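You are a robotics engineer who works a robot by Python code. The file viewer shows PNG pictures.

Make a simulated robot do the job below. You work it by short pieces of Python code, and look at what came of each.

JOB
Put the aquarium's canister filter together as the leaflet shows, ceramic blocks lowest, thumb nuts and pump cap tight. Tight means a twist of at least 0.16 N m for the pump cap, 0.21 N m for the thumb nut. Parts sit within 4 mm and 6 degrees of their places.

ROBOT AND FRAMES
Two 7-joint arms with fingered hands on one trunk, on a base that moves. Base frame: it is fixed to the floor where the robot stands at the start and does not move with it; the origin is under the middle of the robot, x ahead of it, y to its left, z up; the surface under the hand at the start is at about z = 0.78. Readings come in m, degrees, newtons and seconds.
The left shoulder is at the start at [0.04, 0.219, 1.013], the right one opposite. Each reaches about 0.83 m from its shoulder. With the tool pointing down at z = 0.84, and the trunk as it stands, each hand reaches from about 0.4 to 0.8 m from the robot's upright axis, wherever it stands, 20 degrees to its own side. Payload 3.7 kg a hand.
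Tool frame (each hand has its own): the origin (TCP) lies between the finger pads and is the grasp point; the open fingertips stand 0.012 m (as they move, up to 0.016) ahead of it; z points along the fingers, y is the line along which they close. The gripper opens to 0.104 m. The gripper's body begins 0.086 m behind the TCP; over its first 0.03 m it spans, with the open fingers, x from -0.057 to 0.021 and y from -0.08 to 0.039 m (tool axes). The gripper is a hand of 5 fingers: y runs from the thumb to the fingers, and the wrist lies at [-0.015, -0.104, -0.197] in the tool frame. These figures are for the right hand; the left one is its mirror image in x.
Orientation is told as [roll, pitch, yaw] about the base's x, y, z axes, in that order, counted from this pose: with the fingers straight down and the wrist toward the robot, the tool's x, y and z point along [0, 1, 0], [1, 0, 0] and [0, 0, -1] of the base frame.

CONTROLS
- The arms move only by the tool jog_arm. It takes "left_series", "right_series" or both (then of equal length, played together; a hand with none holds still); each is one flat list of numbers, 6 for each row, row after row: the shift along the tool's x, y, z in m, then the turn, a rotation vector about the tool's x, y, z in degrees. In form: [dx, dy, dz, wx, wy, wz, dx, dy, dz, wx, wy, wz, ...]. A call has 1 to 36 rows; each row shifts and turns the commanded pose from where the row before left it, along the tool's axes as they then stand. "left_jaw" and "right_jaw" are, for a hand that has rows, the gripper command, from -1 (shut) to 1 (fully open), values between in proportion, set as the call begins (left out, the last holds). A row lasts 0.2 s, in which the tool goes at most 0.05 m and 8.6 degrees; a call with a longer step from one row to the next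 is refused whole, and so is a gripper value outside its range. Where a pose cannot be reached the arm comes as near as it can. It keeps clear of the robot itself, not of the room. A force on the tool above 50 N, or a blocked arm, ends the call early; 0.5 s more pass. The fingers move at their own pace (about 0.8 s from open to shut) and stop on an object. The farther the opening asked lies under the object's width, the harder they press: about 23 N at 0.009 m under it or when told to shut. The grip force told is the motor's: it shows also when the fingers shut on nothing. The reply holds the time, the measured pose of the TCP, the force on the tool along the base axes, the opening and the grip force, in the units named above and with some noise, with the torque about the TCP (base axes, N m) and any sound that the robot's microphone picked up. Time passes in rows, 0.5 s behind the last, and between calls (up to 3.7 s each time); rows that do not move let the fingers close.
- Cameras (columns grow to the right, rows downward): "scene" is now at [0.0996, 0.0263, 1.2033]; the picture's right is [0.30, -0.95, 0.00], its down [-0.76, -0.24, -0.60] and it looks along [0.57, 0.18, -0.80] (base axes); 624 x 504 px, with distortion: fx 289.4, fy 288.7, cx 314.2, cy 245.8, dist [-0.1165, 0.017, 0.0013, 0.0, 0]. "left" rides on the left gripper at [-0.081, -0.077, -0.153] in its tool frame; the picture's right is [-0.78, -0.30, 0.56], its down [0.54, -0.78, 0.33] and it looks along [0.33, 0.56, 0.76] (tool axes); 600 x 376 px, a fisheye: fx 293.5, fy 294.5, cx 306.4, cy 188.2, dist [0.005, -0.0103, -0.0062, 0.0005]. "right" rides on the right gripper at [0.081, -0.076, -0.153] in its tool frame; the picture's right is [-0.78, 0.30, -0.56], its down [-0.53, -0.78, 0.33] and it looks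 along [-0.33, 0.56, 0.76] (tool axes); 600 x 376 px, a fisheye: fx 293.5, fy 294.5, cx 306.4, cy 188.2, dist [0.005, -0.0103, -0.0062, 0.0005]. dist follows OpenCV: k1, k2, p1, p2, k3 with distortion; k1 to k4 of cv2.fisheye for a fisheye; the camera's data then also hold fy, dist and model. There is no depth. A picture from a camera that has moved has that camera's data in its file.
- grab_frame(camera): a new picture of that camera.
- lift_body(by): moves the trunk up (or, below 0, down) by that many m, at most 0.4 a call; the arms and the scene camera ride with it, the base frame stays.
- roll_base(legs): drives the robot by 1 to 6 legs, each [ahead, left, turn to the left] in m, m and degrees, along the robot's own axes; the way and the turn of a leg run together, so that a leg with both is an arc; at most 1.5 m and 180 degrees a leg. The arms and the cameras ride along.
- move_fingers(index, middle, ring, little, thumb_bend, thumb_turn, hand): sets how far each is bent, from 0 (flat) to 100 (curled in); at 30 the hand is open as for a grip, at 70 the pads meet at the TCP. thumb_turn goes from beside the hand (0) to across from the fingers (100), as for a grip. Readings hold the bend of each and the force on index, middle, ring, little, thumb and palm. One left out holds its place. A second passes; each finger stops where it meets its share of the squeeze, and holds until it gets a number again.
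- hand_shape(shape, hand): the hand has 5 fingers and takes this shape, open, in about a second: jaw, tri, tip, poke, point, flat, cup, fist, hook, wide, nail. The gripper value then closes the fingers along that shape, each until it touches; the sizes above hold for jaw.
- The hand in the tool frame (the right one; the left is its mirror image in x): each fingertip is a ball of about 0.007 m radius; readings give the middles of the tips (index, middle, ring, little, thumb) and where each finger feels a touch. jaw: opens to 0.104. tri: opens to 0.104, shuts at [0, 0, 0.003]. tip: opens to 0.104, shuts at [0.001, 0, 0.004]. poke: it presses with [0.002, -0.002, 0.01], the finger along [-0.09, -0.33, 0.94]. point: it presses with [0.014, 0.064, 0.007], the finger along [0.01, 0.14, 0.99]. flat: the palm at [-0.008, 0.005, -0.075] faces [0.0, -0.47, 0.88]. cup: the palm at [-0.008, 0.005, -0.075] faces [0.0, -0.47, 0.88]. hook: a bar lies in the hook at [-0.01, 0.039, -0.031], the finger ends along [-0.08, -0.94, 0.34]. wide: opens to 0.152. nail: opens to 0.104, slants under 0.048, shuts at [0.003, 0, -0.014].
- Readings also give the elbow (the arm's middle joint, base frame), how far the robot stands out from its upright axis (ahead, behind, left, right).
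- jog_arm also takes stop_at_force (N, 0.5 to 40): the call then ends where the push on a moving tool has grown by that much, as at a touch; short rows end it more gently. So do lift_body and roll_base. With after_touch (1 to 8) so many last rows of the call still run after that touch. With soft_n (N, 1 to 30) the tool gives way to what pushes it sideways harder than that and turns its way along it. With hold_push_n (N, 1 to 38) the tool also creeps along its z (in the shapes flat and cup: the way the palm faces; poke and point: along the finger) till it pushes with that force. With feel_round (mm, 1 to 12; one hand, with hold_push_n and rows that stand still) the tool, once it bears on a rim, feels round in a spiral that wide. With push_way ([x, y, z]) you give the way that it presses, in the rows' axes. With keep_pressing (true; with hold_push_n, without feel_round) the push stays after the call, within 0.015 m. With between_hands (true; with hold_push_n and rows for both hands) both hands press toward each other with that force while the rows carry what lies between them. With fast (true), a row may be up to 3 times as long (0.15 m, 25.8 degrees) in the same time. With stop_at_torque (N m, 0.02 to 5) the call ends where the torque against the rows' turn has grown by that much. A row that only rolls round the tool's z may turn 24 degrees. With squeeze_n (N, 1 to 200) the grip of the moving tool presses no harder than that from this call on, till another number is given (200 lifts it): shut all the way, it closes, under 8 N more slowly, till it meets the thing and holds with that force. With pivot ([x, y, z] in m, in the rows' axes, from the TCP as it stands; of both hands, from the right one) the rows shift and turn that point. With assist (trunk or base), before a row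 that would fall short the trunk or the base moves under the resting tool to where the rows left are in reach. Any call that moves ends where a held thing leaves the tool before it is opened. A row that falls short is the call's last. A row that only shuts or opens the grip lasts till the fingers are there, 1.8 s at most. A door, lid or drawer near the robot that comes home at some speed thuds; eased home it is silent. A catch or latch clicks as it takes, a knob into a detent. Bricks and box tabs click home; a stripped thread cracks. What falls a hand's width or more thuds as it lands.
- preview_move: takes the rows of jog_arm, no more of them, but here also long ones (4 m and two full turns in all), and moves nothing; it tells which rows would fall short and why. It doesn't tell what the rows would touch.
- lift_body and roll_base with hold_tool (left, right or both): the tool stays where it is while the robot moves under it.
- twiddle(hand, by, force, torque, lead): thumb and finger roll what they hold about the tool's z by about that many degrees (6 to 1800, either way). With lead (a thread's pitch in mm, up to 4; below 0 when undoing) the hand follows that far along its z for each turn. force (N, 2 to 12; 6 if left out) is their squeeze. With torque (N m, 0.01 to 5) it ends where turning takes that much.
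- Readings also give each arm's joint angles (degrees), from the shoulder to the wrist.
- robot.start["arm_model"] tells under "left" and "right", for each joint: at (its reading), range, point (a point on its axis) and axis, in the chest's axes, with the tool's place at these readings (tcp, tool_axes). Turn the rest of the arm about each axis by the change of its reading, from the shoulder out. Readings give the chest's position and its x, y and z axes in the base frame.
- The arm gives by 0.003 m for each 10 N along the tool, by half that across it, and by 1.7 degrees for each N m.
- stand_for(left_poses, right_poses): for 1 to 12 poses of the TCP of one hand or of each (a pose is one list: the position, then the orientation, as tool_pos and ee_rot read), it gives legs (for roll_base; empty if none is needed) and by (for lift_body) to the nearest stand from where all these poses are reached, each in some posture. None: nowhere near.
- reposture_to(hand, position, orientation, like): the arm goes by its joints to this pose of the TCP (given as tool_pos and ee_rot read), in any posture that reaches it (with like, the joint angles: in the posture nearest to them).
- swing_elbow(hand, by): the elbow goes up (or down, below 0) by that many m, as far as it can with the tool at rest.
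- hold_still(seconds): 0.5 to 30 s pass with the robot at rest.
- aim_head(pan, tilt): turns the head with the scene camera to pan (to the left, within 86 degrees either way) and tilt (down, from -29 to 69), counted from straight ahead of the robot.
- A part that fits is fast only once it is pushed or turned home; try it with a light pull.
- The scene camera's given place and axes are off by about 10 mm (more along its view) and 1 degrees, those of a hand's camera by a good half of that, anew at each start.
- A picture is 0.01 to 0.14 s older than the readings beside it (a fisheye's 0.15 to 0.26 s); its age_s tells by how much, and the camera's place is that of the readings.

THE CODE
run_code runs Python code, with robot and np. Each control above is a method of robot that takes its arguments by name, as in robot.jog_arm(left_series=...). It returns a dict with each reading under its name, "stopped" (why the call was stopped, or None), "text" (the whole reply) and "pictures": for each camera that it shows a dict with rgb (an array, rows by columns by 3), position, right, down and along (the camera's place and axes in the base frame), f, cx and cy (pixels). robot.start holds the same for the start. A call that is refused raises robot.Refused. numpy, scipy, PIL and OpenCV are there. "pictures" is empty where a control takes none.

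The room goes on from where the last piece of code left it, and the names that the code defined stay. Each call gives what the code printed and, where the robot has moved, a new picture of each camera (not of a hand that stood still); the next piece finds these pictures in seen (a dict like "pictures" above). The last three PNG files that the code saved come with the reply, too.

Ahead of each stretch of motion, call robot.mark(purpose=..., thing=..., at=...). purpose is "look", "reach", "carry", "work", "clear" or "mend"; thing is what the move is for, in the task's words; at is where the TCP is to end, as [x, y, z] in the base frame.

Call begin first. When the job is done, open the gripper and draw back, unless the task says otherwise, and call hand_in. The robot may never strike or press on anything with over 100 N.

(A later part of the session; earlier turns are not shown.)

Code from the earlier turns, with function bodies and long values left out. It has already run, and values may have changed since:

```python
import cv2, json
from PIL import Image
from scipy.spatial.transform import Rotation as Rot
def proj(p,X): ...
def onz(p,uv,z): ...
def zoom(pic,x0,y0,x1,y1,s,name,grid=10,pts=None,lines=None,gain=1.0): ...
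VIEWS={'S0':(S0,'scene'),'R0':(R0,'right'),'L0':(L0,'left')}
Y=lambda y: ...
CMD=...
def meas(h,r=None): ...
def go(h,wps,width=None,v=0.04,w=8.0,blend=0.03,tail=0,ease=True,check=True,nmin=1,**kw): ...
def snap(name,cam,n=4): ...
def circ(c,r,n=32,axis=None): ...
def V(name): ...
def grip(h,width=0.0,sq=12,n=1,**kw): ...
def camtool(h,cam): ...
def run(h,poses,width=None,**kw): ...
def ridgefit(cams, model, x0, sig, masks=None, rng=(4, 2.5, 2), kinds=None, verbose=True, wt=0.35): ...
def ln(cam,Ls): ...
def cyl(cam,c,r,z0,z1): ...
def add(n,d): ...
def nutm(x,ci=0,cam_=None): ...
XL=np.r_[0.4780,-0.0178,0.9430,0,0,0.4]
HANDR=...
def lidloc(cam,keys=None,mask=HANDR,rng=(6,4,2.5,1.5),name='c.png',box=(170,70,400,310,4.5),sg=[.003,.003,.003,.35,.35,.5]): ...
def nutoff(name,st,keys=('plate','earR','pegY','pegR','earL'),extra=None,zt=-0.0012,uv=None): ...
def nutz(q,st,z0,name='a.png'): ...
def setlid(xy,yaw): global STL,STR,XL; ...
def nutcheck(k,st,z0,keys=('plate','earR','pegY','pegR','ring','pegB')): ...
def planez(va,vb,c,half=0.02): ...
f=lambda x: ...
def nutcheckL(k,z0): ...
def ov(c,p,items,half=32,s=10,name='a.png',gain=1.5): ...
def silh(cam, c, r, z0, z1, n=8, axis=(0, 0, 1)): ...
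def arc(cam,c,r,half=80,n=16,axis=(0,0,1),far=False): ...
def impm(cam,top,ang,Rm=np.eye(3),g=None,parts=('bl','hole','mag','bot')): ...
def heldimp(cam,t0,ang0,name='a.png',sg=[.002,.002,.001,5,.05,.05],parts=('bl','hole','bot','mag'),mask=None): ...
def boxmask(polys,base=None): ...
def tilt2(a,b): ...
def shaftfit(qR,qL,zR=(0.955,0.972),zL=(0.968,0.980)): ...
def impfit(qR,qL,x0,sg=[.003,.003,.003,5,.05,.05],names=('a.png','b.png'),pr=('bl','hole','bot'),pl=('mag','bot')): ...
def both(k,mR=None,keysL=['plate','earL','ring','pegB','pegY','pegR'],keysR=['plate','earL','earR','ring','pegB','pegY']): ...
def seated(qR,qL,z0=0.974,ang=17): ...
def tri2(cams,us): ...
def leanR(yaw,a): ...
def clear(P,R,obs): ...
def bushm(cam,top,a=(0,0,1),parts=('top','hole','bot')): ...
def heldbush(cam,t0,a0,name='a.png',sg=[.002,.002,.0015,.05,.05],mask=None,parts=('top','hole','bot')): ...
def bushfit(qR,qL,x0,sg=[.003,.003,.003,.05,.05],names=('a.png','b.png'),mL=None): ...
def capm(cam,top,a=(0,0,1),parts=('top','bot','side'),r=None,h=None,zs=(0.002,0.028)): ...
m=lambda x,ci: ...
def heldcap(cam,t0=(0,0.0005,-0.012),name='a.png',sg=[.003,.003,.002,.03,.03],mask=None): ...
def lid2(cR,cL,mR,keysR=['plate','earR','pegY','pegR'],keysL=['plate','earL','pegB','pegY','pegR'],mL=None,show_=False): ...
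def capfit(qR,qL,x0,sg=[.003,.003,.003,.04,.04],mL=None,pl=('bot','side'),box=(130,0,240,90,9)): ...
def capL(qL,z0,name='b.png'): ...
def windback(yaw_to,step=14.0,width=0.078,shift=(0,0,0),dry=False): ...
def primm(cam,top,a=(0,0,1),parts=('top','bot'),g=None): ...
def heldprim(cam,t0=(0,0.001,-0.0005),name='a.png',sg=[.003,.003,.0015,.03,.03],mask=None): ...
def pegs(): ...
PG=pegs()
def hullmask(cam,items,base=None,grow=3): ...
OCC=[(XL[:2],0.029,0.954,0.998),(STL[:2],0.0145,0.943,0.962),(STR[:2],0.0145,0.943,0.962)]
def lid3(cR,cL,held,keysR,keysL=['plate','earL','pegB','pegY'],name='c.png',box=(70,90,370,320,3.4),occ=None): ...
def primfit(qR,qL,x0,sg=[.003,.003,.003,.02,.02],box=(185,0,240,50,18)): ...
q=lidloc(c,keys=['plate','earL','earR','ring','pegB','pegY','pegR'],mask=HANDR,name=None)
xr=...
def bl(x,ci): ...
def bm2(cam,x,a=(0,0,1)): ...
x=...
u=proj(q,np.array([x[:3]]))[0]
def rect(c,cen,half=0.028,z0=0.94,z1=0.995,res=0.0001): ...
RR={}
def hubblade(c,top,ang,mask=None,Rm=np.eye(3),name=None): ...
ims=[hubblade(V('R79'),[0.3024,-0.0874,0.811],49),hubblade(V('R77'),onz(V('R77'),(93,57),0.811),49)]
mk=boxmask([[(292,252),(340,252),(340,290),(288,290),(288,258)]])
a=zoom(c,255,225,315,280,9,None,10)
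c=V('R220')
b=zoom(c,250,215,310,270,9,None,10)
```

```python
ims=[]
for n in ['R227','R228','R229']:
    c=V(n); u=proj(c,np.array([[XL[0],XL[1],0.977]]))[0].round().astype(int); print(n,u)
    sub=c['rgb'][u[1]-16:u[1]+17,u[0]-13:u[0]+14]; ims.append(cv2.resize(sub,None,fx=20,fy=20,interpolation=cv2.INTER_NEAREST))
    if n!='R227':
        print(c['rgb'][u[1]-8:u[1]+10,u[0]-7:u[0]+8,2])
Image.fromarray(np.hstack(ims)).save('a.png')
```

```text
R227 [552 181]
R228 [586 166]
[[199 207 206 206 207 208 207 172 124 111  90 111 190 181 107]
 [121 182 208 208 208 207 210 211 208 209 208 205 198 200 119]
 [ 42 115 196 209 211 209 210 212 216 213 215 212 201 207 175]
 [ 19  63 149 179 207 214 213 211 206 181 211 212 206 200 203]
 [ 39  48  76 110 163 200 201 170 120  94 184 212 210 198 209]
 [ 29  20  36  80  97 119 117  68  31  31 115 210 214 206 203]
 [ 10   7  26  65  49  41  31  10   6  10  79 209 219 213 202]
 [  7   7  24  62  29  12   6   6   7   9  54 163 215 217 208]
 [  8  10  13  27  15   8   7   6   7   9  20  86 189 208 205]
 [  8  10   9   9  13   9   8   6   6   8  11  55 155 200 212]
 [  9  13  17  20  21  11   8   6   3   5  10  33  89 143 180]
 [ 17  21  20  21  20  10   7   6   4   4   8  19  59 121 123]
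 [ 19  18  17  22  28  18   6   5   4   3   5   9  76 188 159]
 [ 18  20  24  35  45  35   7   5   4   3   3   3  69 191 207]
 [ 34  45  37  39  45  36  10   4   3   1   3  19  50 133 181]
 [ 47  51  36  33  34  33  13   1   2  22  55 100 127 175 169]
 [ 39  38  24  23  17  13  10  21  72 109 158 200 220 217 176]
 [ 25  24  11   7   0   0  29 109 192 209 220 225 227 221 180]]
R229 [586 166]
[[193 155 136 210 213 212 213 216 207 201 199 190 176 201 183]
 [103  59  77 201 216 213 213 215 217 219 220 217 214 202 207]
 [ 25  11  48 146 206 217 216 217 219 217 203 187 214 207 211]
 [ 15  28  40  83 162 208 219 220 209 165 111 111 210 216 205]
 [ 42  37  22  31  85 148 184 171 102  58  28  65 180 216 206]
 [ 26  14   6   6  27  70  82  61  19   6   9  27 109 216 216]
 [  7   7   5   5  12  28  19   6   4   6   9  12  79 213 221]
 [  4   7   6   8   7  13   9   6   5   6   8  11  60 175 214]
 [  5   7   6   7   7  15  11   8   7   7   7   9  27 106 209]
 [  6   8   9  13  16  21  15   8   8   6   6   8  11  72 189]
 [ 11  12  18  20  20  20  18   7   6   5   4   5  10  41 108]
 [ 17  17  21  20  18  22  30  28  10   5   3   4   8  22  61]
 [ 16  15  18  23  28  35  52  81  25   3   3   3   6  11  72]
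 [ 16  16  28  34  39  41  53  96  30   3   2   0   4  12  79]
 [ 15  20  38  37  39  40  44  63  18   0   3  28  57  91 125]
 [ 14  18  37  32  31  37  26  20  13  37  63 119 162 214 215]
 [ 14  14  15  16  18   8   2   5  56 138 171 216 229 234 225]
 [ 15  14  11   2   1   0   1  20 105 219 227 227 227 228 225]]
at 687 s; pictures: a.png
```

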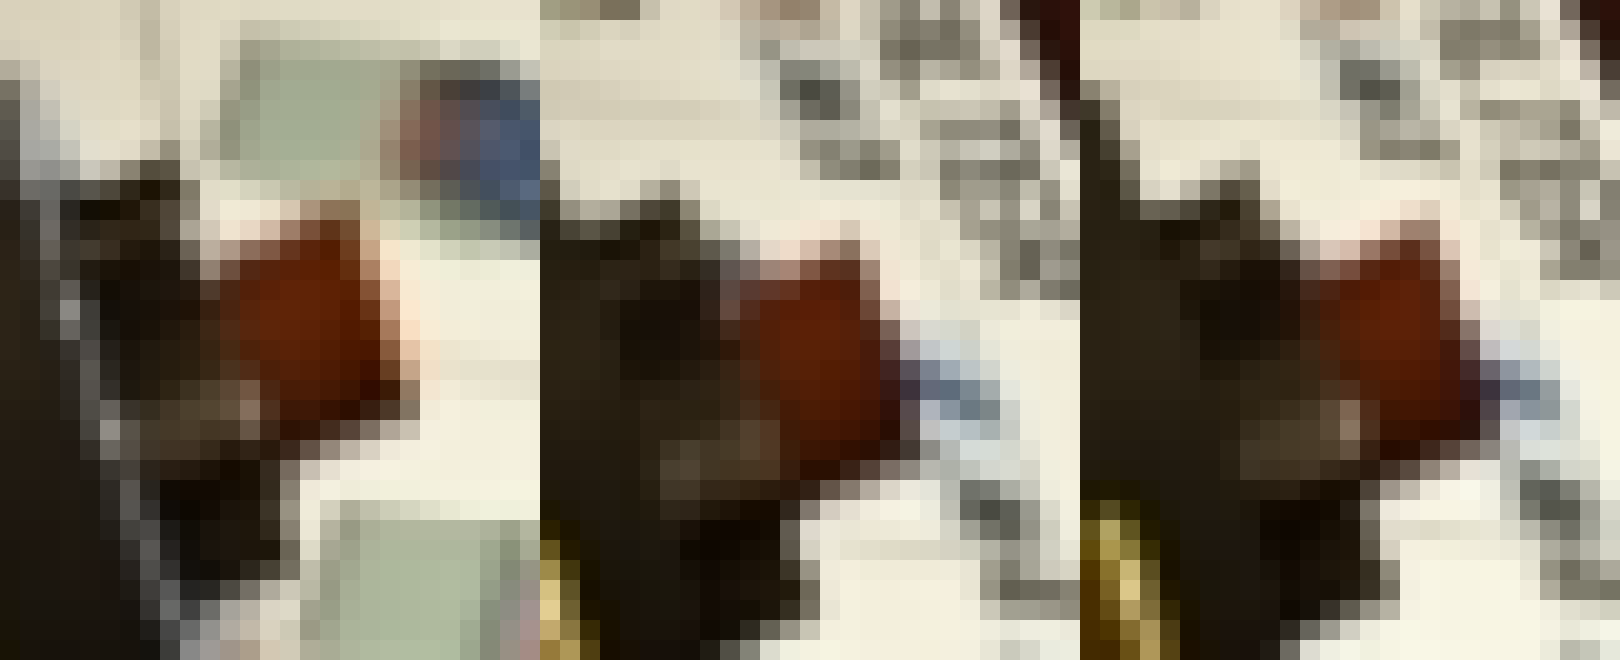

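```python
P,R=CMD['right']
r=run('right',[(P+[0,0,0.001],R),(P+[0,0,0.001],R)],width=0.038)
print(r['right_fingertips'])
CMD['right']=meas('right',r); P,R=CMD['right']
tips=np.array(r['right_fingertips'])
if tips[0,1]>0.023 and tips[4,1]<-0.023:
    r=go('right',[(P+[-0.001,-0.001,0.045],Y(-9))],v=0.012)
    cR=snap('R255','right',6); cL=snap('L255','left',8)
    qR,qL=lid3(cR,cL,(0.001,0.001,0.001),['plate','earL','pegB'],keysL=['plate','earL','pegB','pegR'],name=None,occ=[(PG['Y'],0.0145,0.943,0.967)])
    xp=primfit(qR,qL,np.r_[0.426,-0.0716,0.9667,0.0,0.0],sg=[.003,.003,.003,.05,.05],box=(190,0,245,50,18))
```

```text
t=687.5 | stopped=None | tool_pos=[0.4268, -0.0739, 0.9573] | ee_rot=[-3.5, -2.0, -10.8] | force=[0.3, -0.5, -0.9] | wrist_torque=[0.0, 0.01, 0.0] | gripper_width=0.0372 | grasp_force=0.0 | finger forces=[0.1, 0.1, 0.0, 0.0, 0.1, 0.0] | joint angles=[100.2, 25.3, -108.6, 124.4, 54.2, -90.5, 112.6] | elbow=[0.3305, -0.3361, 1.2384]
   NEW {"right joints allow a turn about the tool's z of": [100.0, -260.0]}
   meas-end mm [-0.4  0.9 -6.8] deg [ 0.1  -0.22 -0.85] rows 2
[[0.0087, 0.026, 0.0029], [-0.0088, 0.0262, 0.0024], [-0.025, -0.0069, -0.0628], [-0.0366, -0.0071, -0.0679], [-0.0002, -0.025, 0.0024]]
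t=689.0 | stopped=None | tool_pos=[0.4269, -0.0745, 1.0016] | ee_rot=[-0.1, 0.1, -8.9] | force=[0.3, -0.8, -0.1] | wrist_torque=[-0.04, 0.0, 0.02] | gripper_width=0.0365 | grasp_force=0.1 | finger forces=[0.0, 0.1, 0.0, 0.1, 0.0, 0.0] | joint angles=[104.0, 30.4, -102.7, 125.7, 60.7, -88.0, 106.6] | elbow=[0.3127, -0.3631, 1.2522]
   NEW {"right joints allow a turn about the tool's z of": [80.0, -250.0]}
   meas-cmd mm [ 1.1  0.4 -0.7] deg [-0.08  0.11  0.1 ] rows 6
fit [ 0.4547 -0.0183  0.9474  0.8481  0.654  16.536 ] n 77 med 0.25 sd [0.0001 0.0001 0.0003 0.1415 0.2385 0.0791]
fit [ 0.4534 -0.0161  0.9443 -0.4356  0.0443 16.078 ] n 93 med 0.17 sd [0.0002 0.0005 0.0002 0.1439 0.1132 0.0947]
TCP in lid frame [ 0.423  -0.0732  0.9966] [-0.7  -0.66 -9.55]
fit [ 0.4252 -0.0708  0.9673 -0.0327 -0.0192] n 83 med 0.3 sd [0.0001 0.0001 0.0002 0.0065 0.0085]
top [ 0.4252 -0.0708  0.9673] bottom [ 0.4257 -0.0716  0.9441] axis [-0.019  0.033  0.999] need [ 0.0002 -0.0004  0.012 ]
at 689 s; pictures: scene, right, a.png, b.png
```

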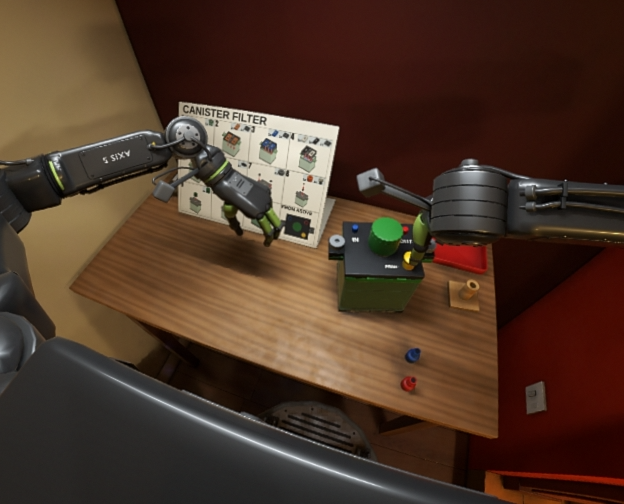

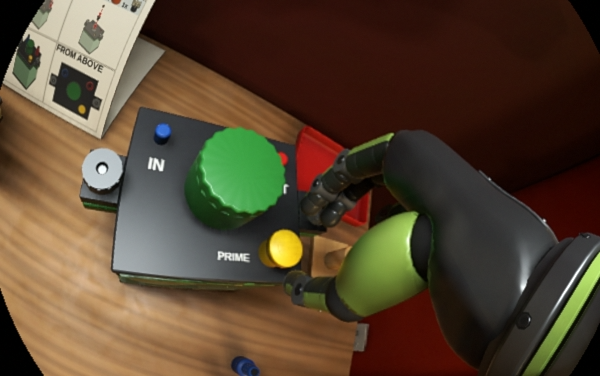

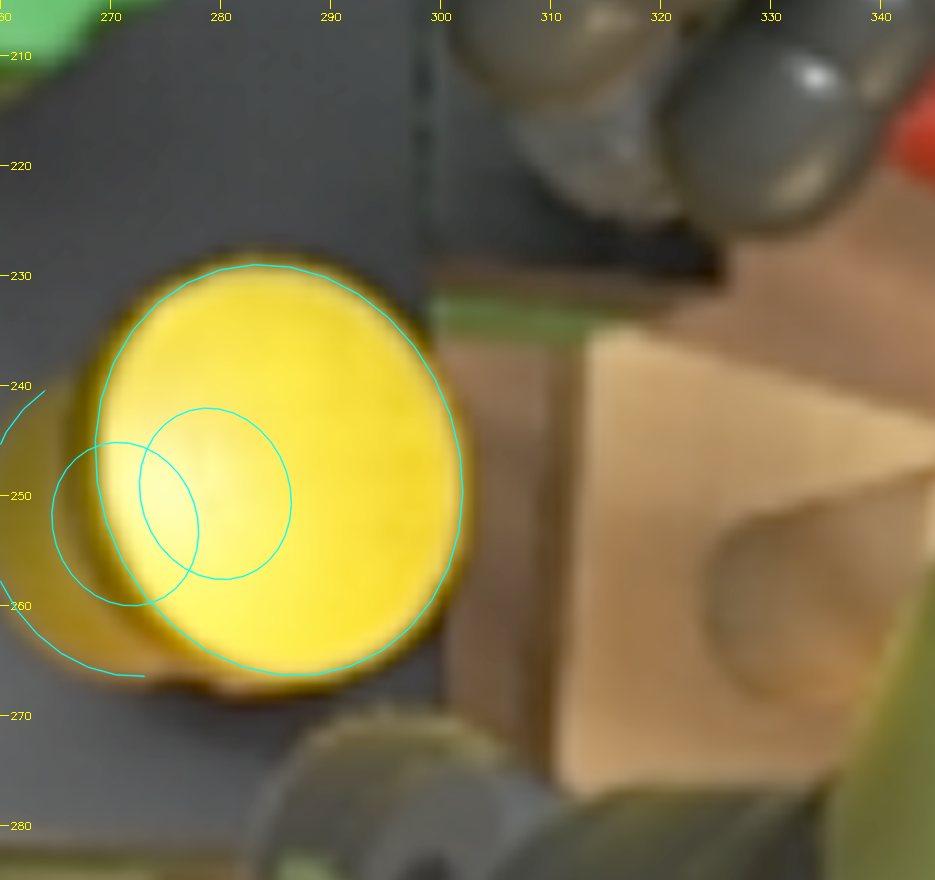

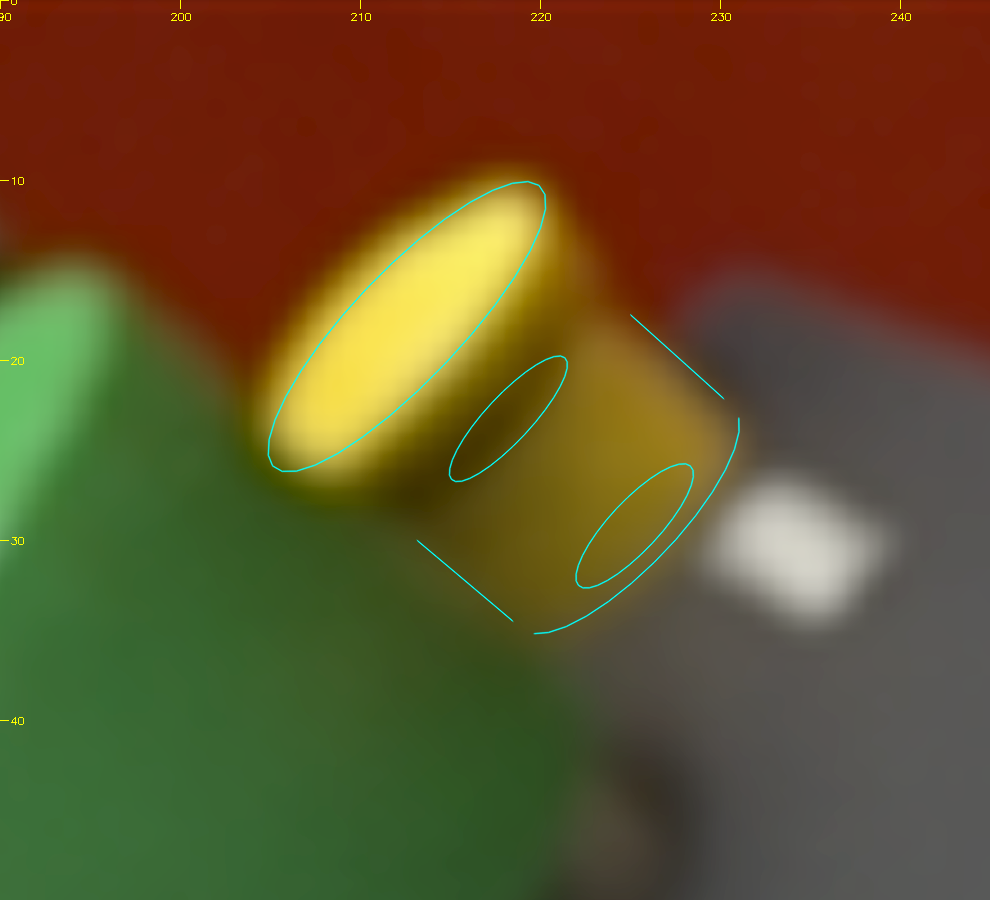

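```python
robot.mark(purpose='reach',thing='red hose connector',at=[0.2624,-0.139,0.8125])
T=np.array([0.2624,-0.139,0.848])
r=go('right',[(np.array([0.405,-0.09,1.012]),Y(10)),(np.array([0.32,-0.125,0.985]),Y(62)),(T+[0.004,0,0.06],Y(85)),(T,Y(88))],v=0.03,blend=0.04,width=0.032,tail=1)
cR=snap('R256','right',6)
GN=dict(rt=0.0068,rd=0.005,rb=0.0122,hs=0.021,h=0.045)
def conm(cam,top,a=(0,0,1),parts=('disc','bot','side'),g=None):
    g=g or GN; a=np.array(a,float); top=np.array(top); b=top-a*g['h']; L=[]
    if 'disc' in parts: L.append((circ(top,g['rd'],20,axis=a),0))
    if 'far' in parts: L.append((arc(cam,top,g['rt'],axis=a,half=70,n=10,far=True),0))
    if 'bot' in parts: L.append((arc(cam,b,g['rb'],axis=a,half=78,n=18),0))
    if 'side' in parts: L+=[(l,0) for l in silh(cam,b,g['rb'],0.001,0.018,8,a)]
    if 'barb' in parts: L+=[(l,0) for l in silh(cam,b,0.0074,0.028,0.043,8,a)]
    return L
m=lambda x,ci:conm(cR,[x[0],x[1],0.7805+x[2]],g=dict(GN,h=x[2],rb=x[3],rd=x[4]))
x=ridgefit(cR,m,[0.2624,-0.139,0.045,0.0122,0.005],[.004,.004,.002,.001,.001],None,rng=(6,4,2,1.5))
P,R=camtool('right',cR); print('top-TCP',(np.array([x[0],x[1],0.7805+x[2]])-P).round(4),P)
zoom(cR,235,195,345,295,9,'a.png',10,gain=1.6,lines=ln(cR,m(x,0)))
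```

```text
t=693.1 | stopped=None | tool_pos=[0.2614, -0.1385, 0.8486] | ee_rot=[0.0, -0.1, 88.4] | force=[0.9, -0.4, 0.4] | wrist_torque=[-0.04, 0.03, 0.02] | gripper_width=0.0322 | grasp_force=0.1 | finger forces=[0.0, 0.0, 0.0, 0.0, 0.1, 0.0] | joint angles=[87.6, 63.9, -124.0, 134.2, 76.2, -30.0, -21.6] | elbow=[0.1939, -0.4962, 1.1754]
   NEW {"right joints allow a turn about the tool's z of": [30.0, -230.0]}
   meas-cmd mm [-1.   0.5  0.6] deg [ 0.1 -0.   0.4] rows 17
fit [ 0.2606 -0.1392  0.0469  0.012   0.0055] n 55 med 0.14 sd [0.0001 0.0001 0.0003 0.0001 0.0001]
top-TCP [ 0.0003 -0.0002 -0.0213] [ 0.2604 -0.139   0.8487]
at 693 s; pictures: scene, right, a.png
```

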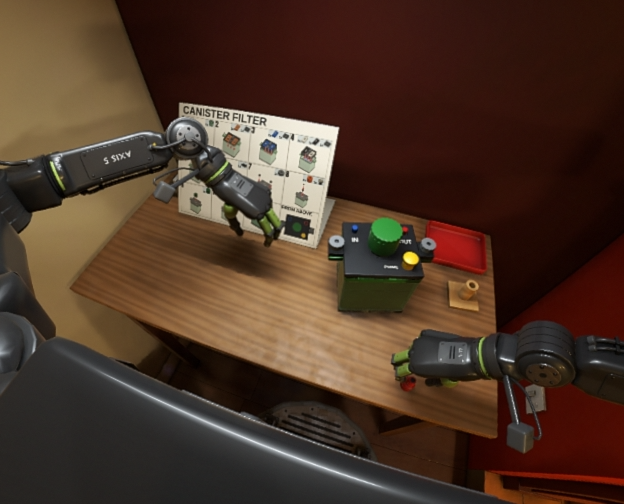

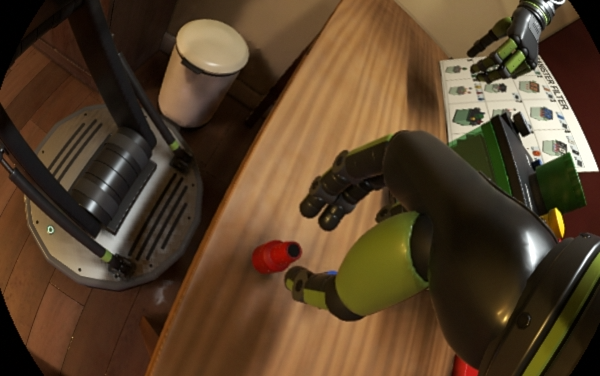

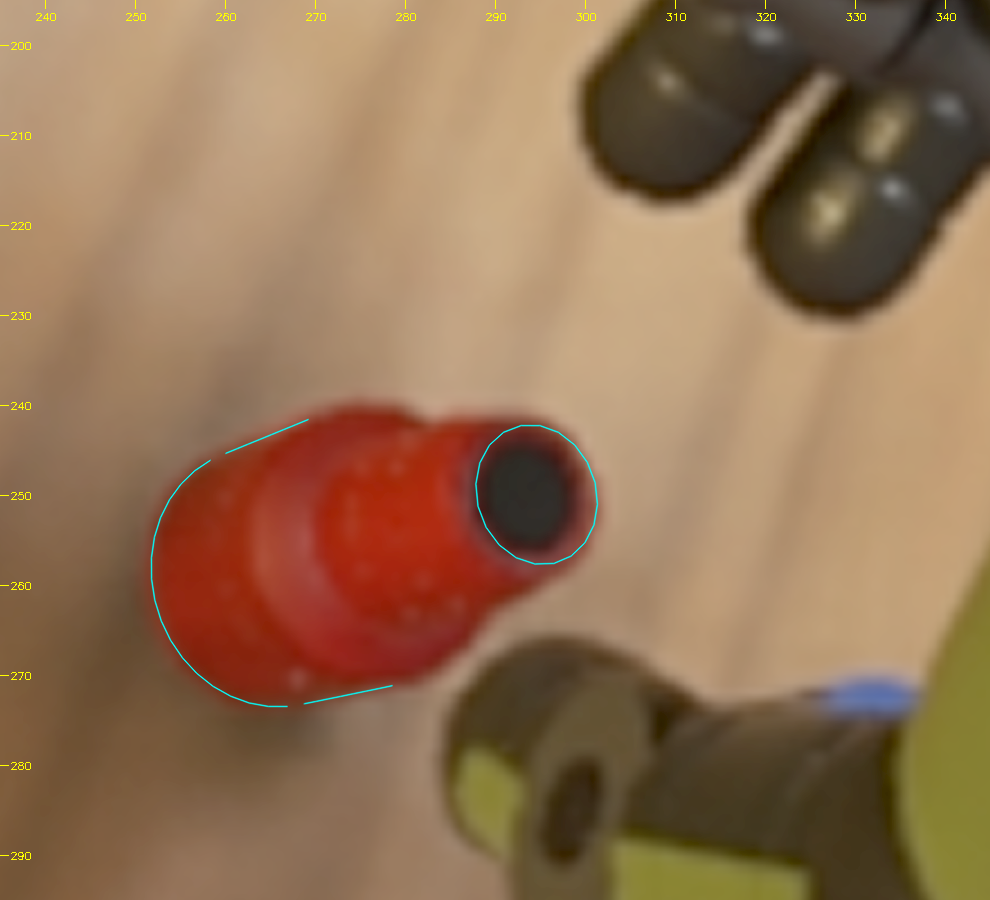

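```python
GN.update(h=0.0455,rb=0.012,rd=0.0047)
P,R=CMD['right']
r=go('right',[(P+[0.0003,-0.0014,-0.015],R),(P+[0.0003,-0.0014,-0.0355],R)],v=0.008,tail=1,stop_at_force=2.5)
print(r['right_fingertips'])
cR=snap('R257','right',6)
mth=boxmask([[(283,275),(290,258),(305,255),(340,258),(340,310),(283,310)]])
def heldcon(cam,t0=(0,0.0015,-0.013),name='a.png',sg=[.003,.003,.001,.03,.03],mask=None):
    P,R=camtool('right',cam)
    m=lambda x,ci:conm(cam,x[:3],tilt2(x[3],x[4])[:,2])
    x=ridgefit(cam,m,np.r_[P+R@np.array(t0),0,0],sg,mask,rng=(4,2.5,1.5))
    a=tilt2(x[3],x[4])[:,2]
    print('top in tool',(R.T@(x[:3]-P)).round(4),'bottom in tool',(R.T@(x[:3]-a*GN['h']-P)).round(4),'tilt',np.degrees(x[3:]).round(1))
    zoom(cam,255,190,360,295,9,name,10,gain=1.6,lines=ln(cam,m(x,0))); return x
x=heldcon(cR)
```

```text
t=695.0 | stopped=None | tool_pos=[0.2631, -0.14, 0.8128] | ee_rot=[0.0, -0.1, 88.4] | force=[-0.5, -0.2, 0.1] | wrist_torque=[-0.01, 0.01, -0.02] | gripper_width=0.0322 | grasp_force=0.1 | finger forces=[0.0, 0.1, 0.0, 0.0, 0.1, 0.0] | joint angles=[80.2, 62.0, -122.5, 129.4, 72.7, -27.2, -23.0] | elbow=[0.1983, -0.4918, 1.1541]
   NEW {"right joints allow a turn about the tool's z of": [60.0, -230.0]}
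   meas-cmd mm [0.4 0.4 0.3] deg [ 0.1 -0.   0.4] rows 7
[[0.0098, 0.0236, 0.0041], [-0.0094, 0.0233, 0.0044], [-0.025, -0.0071, -0.0546], [-0.036, -0.0079, -0.0623], [0.0007, -0.0234, 0.0029]]
fit [ 0.2615 -0.1381  0.8235  0.0024  0.0014] n 55 med 0.17 sd [0.0004 0.0004 0.0007 0.0043 0.0044]
top in tool [ 0.0015  0.0031 -0.0119] bottom in tool [0.0015 0.0031 0.0336] tilt [0.1 0.1]
at 695 s; pictures: scene, right, a.png
```

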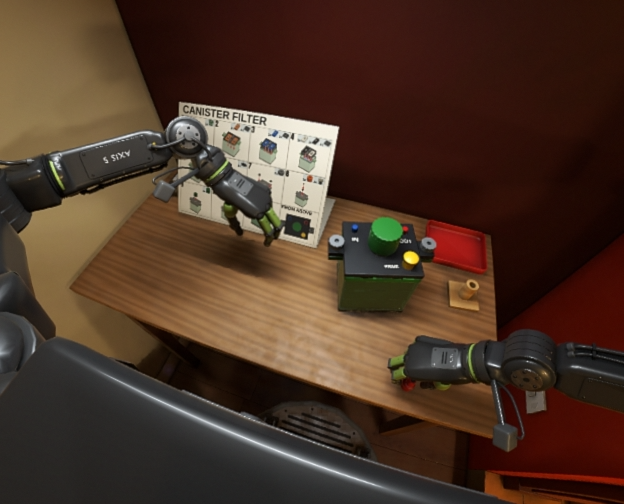

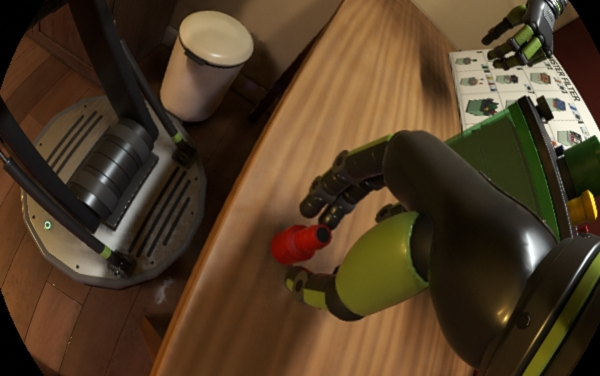

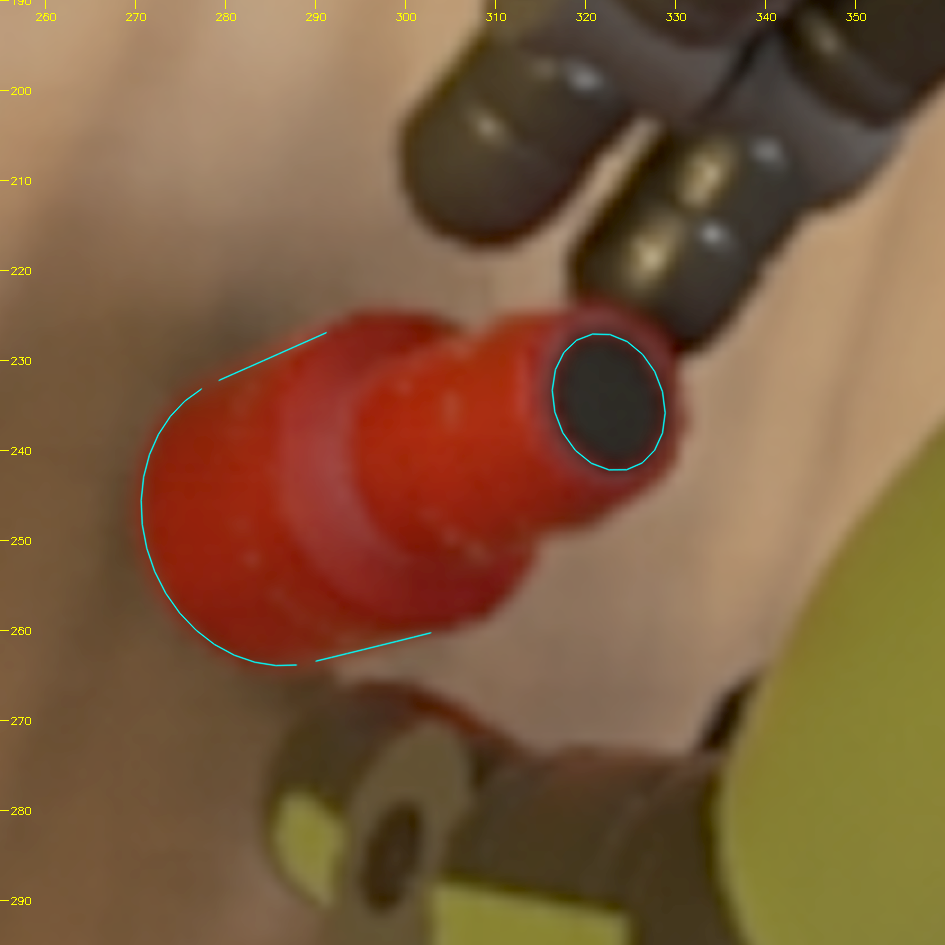

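```python
P,R=CMD['right']
P1=P+R@np.array([0.0016,0.001,0])
r=run('right',[(P1,R)]*2)
r=grip('right',0,7.5)
cR=snap('R258','right',6)
x=heldcon(cR,mask=mth)
```

```text
t=695.5 | stopped=None | tool_pos=[0.2626, -0.1412, 0.8112] | ee_rot=[-0.1, 0.0, 88.4] | force=[-0.1, -0.2, 0.3] | wrist_torque=[0.0, 0.0, -0.03] | gripper_width=0.0322 | grasp_force=0.1 | finger forces=[0.0, 0.1, 0.1, 0.0, 0.1, 0.1] | joint angles=[79.9, 62.0, -122.4, 129.6, 71.9, -27.1, -22.4] | elbow=[0.197, -0.4928, 1.1543]
   NEW {"right joints allow a turn about the tool's z of": [60.0, -230.0]}
   meas-end mm [ 1.5 -1.9 -1.3] deg [-0.  -0.1  0.4] rows 2
t=697.0 | stopped=None | tool_pos=[0.2629, -0.1388, 0.8115] | ee_rot=[0.0, -0.1, 88.4] | force=[0.2, 0.2, 1.1] | wrist_torque=[0.0, 0.01, 0.0] | gripper_width=0.011 | grasp_force=5.1 | finger forces=[1.6, 2.6, 0.1, 0.0, 3.6, 0.0] | joint angles=[80.0, 62.0, -122.4, 129.7, 72.0, -27.2, -22.3] | elbow=[0.1997, -0.4919, 1.1546] | fingertips=[[0.0096, 0.0105, 0.004], [-0.009, 0.0109, 0.0042], [-0.0255, -0.007, -0.0554], [-0.036, -0.0079, -0.0623], [-0.0001, -0.0149, 0.0028]]
   NEW {'left_mean force': [0.08, -0.16, -0.03], 'right_mean force': [0.07, 0.14, 0.27], 'right_touch': [[0.0061, 0.0059, 0.004], [-0.0045, 0.0091, 0.0105], None, None, [0.0012, -0.0093, 0.004]], "right joints allow a turn about the tool's z of": [60.0, -230.0]}
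fit [ 0.2611 -0.1414  0.824  -0.0044  0.0068] n 45 med 0.12 sd [0.0004 0.0004 0.0007 0.0041 0.0048]
top in tool [ 0.0014 -0.0017 -0.0126] bottom in tool [ 0.0017 -0.0019  0.0329] tilt [-0.2  0.4]
at 697 s; pictures: scene, right, a.png
```

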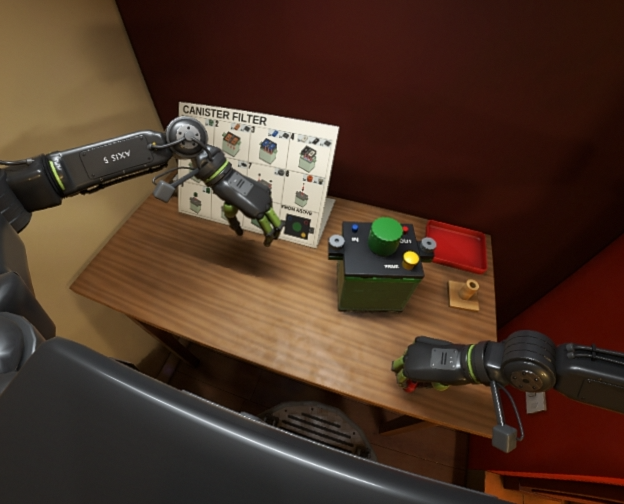

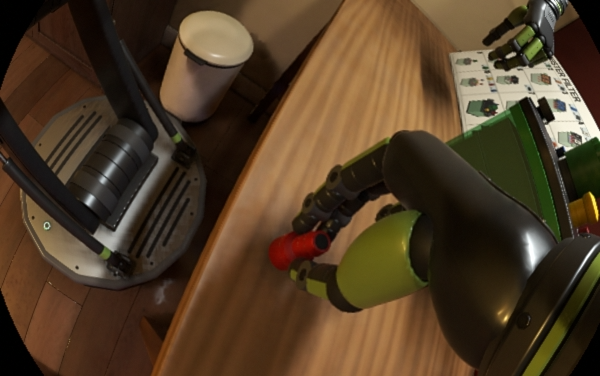

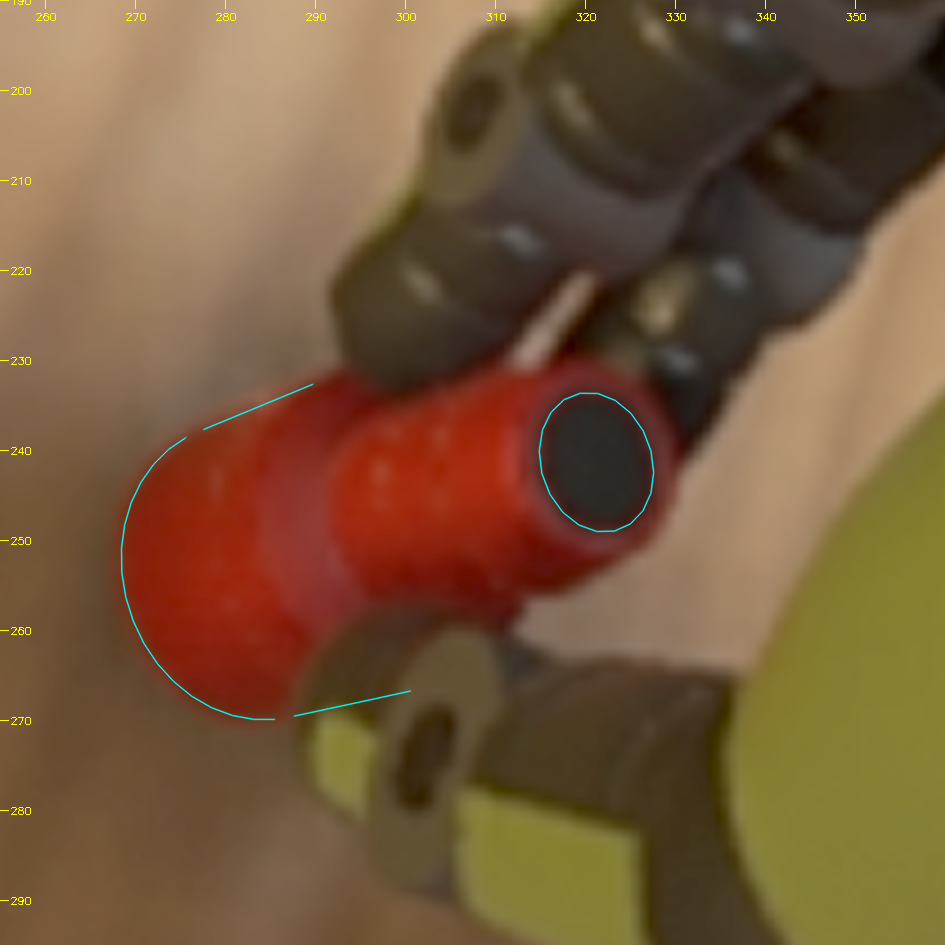

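```python
robot.mark(purpose='carry',thing='red hose connector',at=[0.502,-0.0553,0.976])
P,R=CMD['right']
r=run('right',[(P+[0,0,z],R) for z in(0.0005,0.001,0.002,0.005,0.010)],squeeze_n=10)
print(r['right_fingertips'])
cR=snap('R259','right',6)
x=heldcon(cR,t0=(0.001,-0.0015,-0.0126),mask=mth,sg=[.003,.003,.001,.08,.08])
```

```text
t=698.5 | stopped=None | tool_pos=[0.2611, -0.1396, 0.823] | ee_rot=[-0.1, -0.1, 88.4] | force=[-0.1, -0.6, -0.3] | wrist_torque=[0.0, -0.03, -0.03] | gripper_width=0.0121 | grasp_force=7.1 | finger forces=[3.0, 3.5, 0.0, 0.0, 6.2, 0.1] | joint angles=[81.3, 62.8, -121.9, 131.1, 73.1, -28.5, -22.3] | elbow=[0.1981, -0.4972, 1.1544]
   NEW {'right_touch': [[0.0053, 0.0068, 0.0031], [-0.0051, 0.0093, 0.011], None, None, [0.0018, -0.0084, 0.0032]], "right joints allow a turn about the tool's z of": [40.0, -230.0]}
   meas-end mm [-0.  -0.3  0.5] deg [ 0.1 -0.1  0.4] rows 5
[[0.0072, 0.0109, 0.0031], [-0.009, 0.0109, 0.0042], [-0.0256, -0.0047, -0.0649], [-0.0371, -0.0052, -0.0702], [0.0003, -0.0143, 0.0029]]
fit [ 0.2596 -0.1389  0.8354 -0.0644  0.0346] n 45 med 0.08 sd [0.0004 0.0004 0.0007 0.0046 0.0051]
top in tool [ 0.0014  0.0011 -0.0132] bottom in tool [ 0.0029 -0.0019  0.0322] tilt [-3.7  2. ]
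at 699 s; pictures: scene, right, a.png
```

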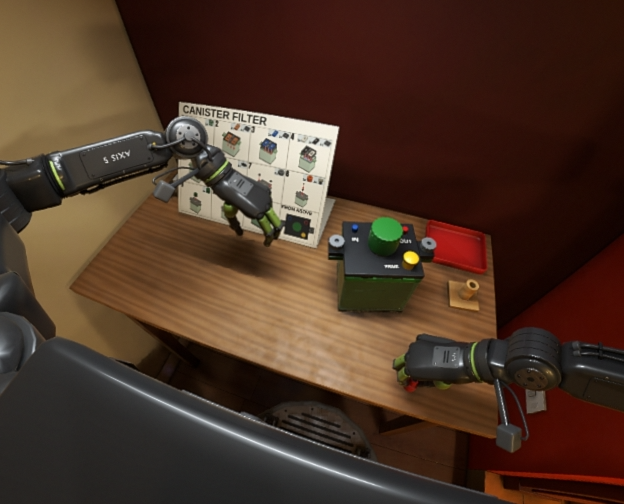

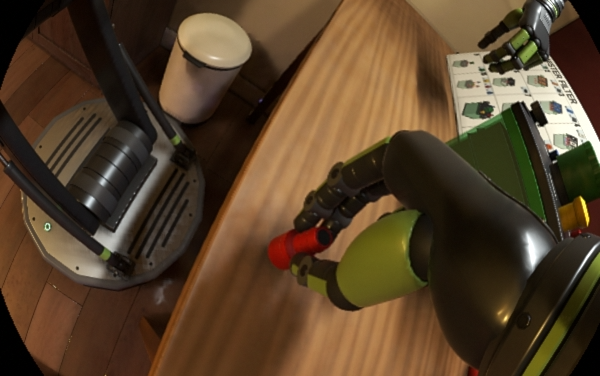

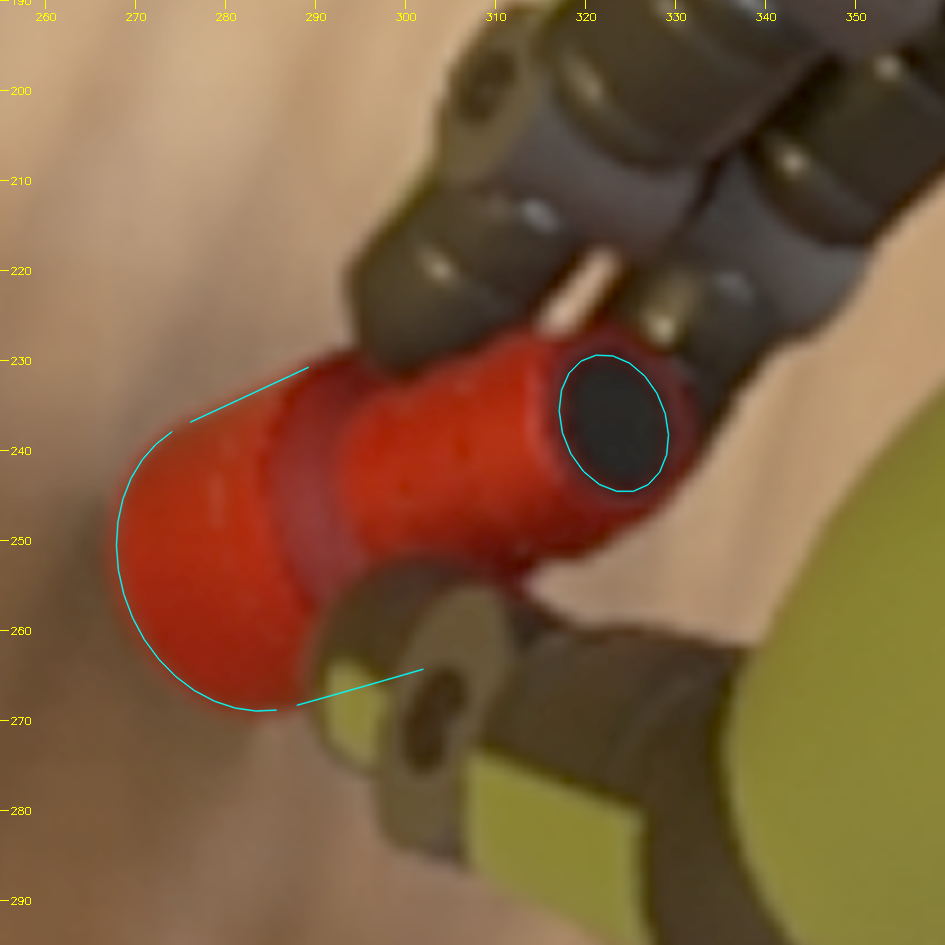

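```python
def plumb(yaw,d):
    d=np.array(d,float); d/=np.linalg.norm(d); ax=np.cross(d,[0,0,1.]); s=np.linalg.norm(ax)
    return Y(yaw)@Rot.from_rotvec(ax/s*np.arcsin(s)).as_matrix()
tb=np.array([0.0029,-0.0019,0.0322]); tt=np.array([0.0014,0.0011,-0.0132])
Rc=plumb(53,tb-tt); print((Rc@(tb-tt)).round(4))
T=np.r_[PG['R'][:2]+[0.0015,-0.001],0.965]-Rc@tb; print(T)
P,R=CMD['right']
r=go('right',[(P+[0.002,0,0.06],R),(np.array([0.33,-0.15,1.0]),Y(78)),(np.array([0.46,-0.115,1.055]),plumb(60,tb-tt)),(T+[0,-0.002,0.04],Rc),(T,Rc)],v=0.026,blend=0.04,tail=1)
print(r['right_fingertips'])
cR=snap('R260','right',6); cL=snap('L260','left',8)
zoom(cL,125,15,225,95,10,'b.png',10,gain=1.5)
zoom(cR,130,80,400,350,3.7,'a.png',20,gain=1.5)
```

```text
[ 0.      0.     -0.0455]
[ 0.5049 -0.0576  0.9973]
t=703.0 | stopped=None | tool_pos=[0.5059, -0.0583, 0.9972] | ee_rot=[-1.8, -3.7, 53.4] | force=[-0.1, 0.4, -0.5] | wrist_torque=[0.02, 0.03, -0.04] | gripper_width=0.0096 | grasp_force=7.0 | finger forces=[3.7, 2.1, 0.1, 0.0, 5.2, 0.0] | joint angles=[105.5, 38.8, -110.1, 104.8, 86.4, -37.6, 16.4] | elbow=[0.2899, -0.4016, 1.2526]
   NEW {'right_touch': [[0.0066, 0.0076, 0.0048], [-0.0046, 0.0044, 0.0043], None, None, [0.0002, -0.0079, 0.0025]], "right joints allow a turn about the tool's z of": [180.0, -170.0]}
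   meas-cmd mm [ 1.  -0.7 -0.1] deg [-0.01  0.12  0.34] rows 20
[[0.0093, 0.011, 0.0033], [-0.0083, 0.0094, 0.0035], [-0.0256, -0.0047, -0.0649], [-0.0371, -0.0052, -0.0702], [-0.0009, -0.0136, 0.0027]]
at 703 s; pictures: scene, right, b.png, a.png
```

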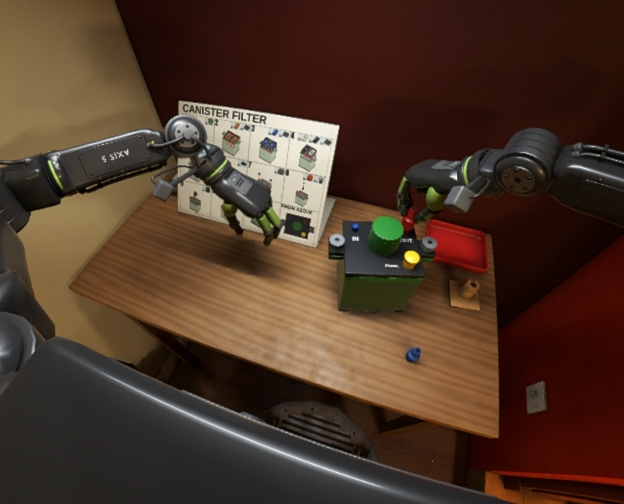

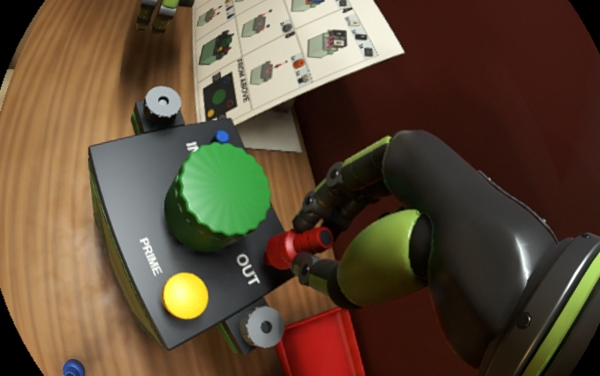

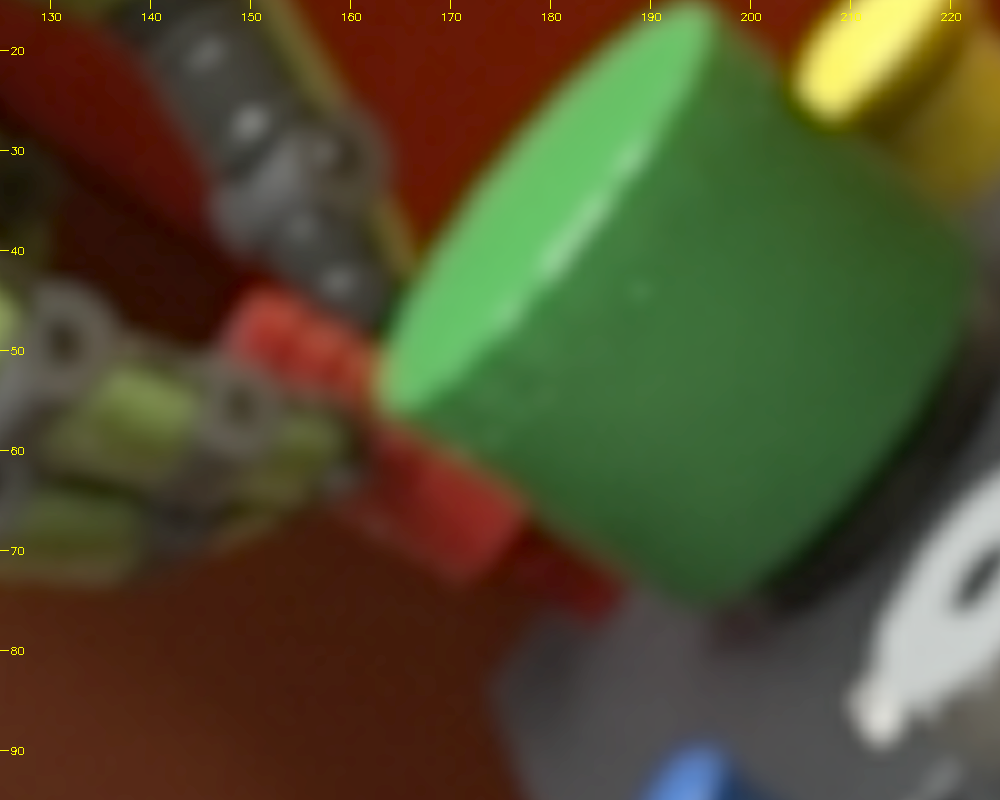

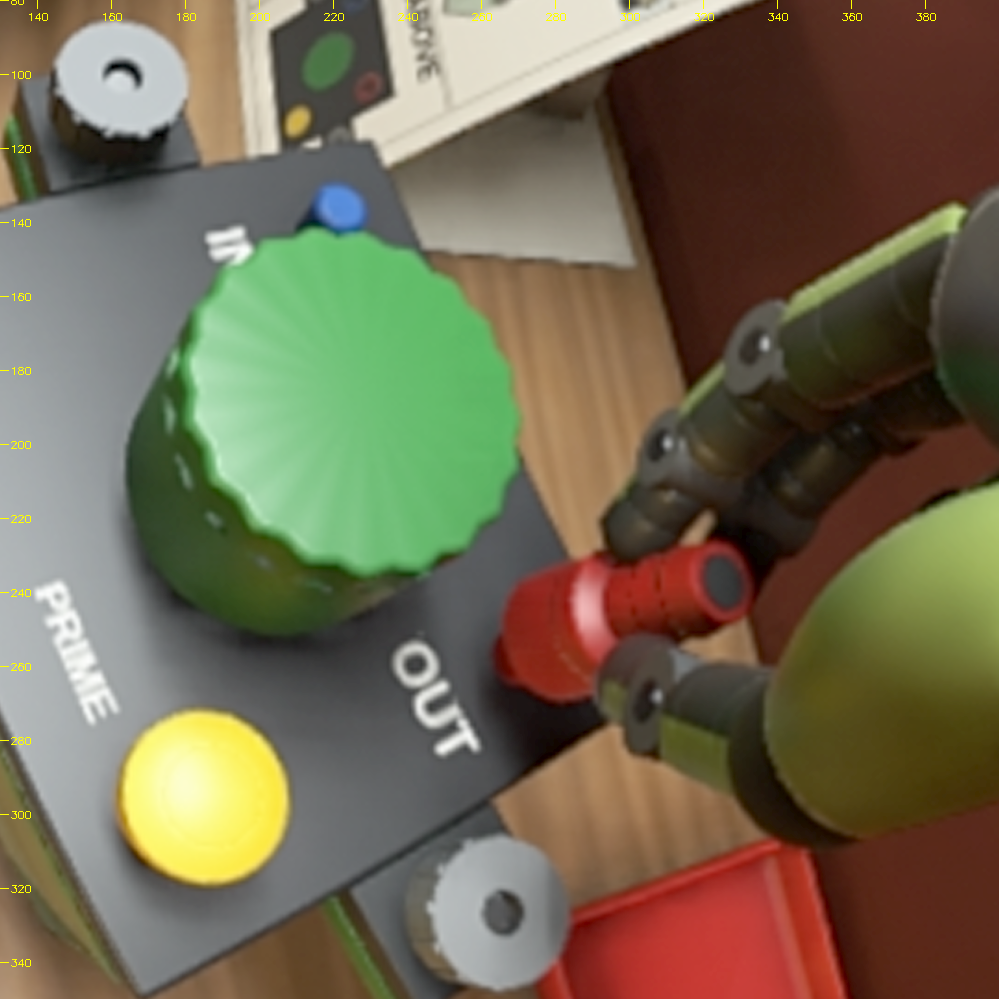

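```python
OCC2=[(PG['Y'],0.0145,0.943,0.968)]
def confit(qR,qL,x0,key,sg=[.003,.003,.003,.08,.08],box=(140,35,195,85,18),mL=None,pl=('bot','side','far')):
    m=lambda x,ci:conm((qR,qL)[ci],x[:3],tilt2(x[3],x[4])[:,2],(('disc','bot','side'),pl)[ci])
    mk=boxmask([[(289,272),(291,258),(300,250),(312,251),(340,256),(340,310),(289,310)],[(290,215),(290,228),(300,234),(315,227),(320,210)]])
    mL_=hullmask(qL,OCC[:1],None,1) if mL is None else mL
    x=ridgefit([qR,qL],m,x0,sg,[mk,mL_],rng=(4,2.5,1.5))
    a=tilt2(x[3],x[4])[:,2]; b=x[:3]-a*GN['h']; print('top',x[:3].round(4),'bottom',b.round(4),'axis',a.round(3),'need',(PG[key]-b).round(4))
    Pq,Rq=camtool('right',qR); print('top in tool',(Rq.T@(x[:3]-Pq)).round(4),'bottom in tool',(Rq.T@(b-Pq)).round(4))
    pg=lambda q:cyl(q,PG[key],0.0059,0.943,0.9561)
    zoom(qR,250,205,345,285,10,'a.png',10,gain=1.6,lines=ln(qR,m(x,0))+pg(qR))
    zoom(qL,*box,'b.png',10,gain=1.8,lines=ln(qL,m(x,1))+pg(qL))
    return x
qR,qL=lid3(cR,cL,(0.016,0.014,0.034),['plate','earL','earR','pegB'],keysL=['plate','earL','pegB'],occ=OCC2,box=(70,80,340,360,3.6))
Pq,Rq=camtool('right',qR)
xn=confit(qR,qL,np.r_[Pq+Rq@np.array([0.0,0.001,-0.0135]),0,0.03],'R')
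```

```text
fit [ 0.4542 -0.0176  0.9424  0.1279  0.5862 16.0565] n 77 med 0.27 sd [0.0001 0.0001 0.0002 0.2386 0.1373 0.0808]
fit [ 0.4532 -0.0149  0.9433 -0.0856  0.0015 16.1526] n 87 med 0.16 sd [0.0002 0.0005 0.0002 0.1568 0.1165 0.0943]
TCP in lid frame [ 0.5017 -0.0571  0.9981] [-2.41 -3.91 53.3 ]
fit [ 0.5039 -0.0558  1.009   0.0148  0.0974] n 75 med 0.23 sd [0.0002 0.0001 0.0002 0.0043 0.0049]
top [ 0.5039 -0.0558  1.009 ] bottom [ 0.4995 -0.0551  0.9637] axis [ 0.097 -0.015  0.995] need [ 0.0025 -0.0002 -0.0076]
top in tool [-0.0014  0.0031 -0.0106] bottom in tool [ 0.0044 -0.0021  0.0342]
at 703 s; pictures: c.png, a.png, b.png
```

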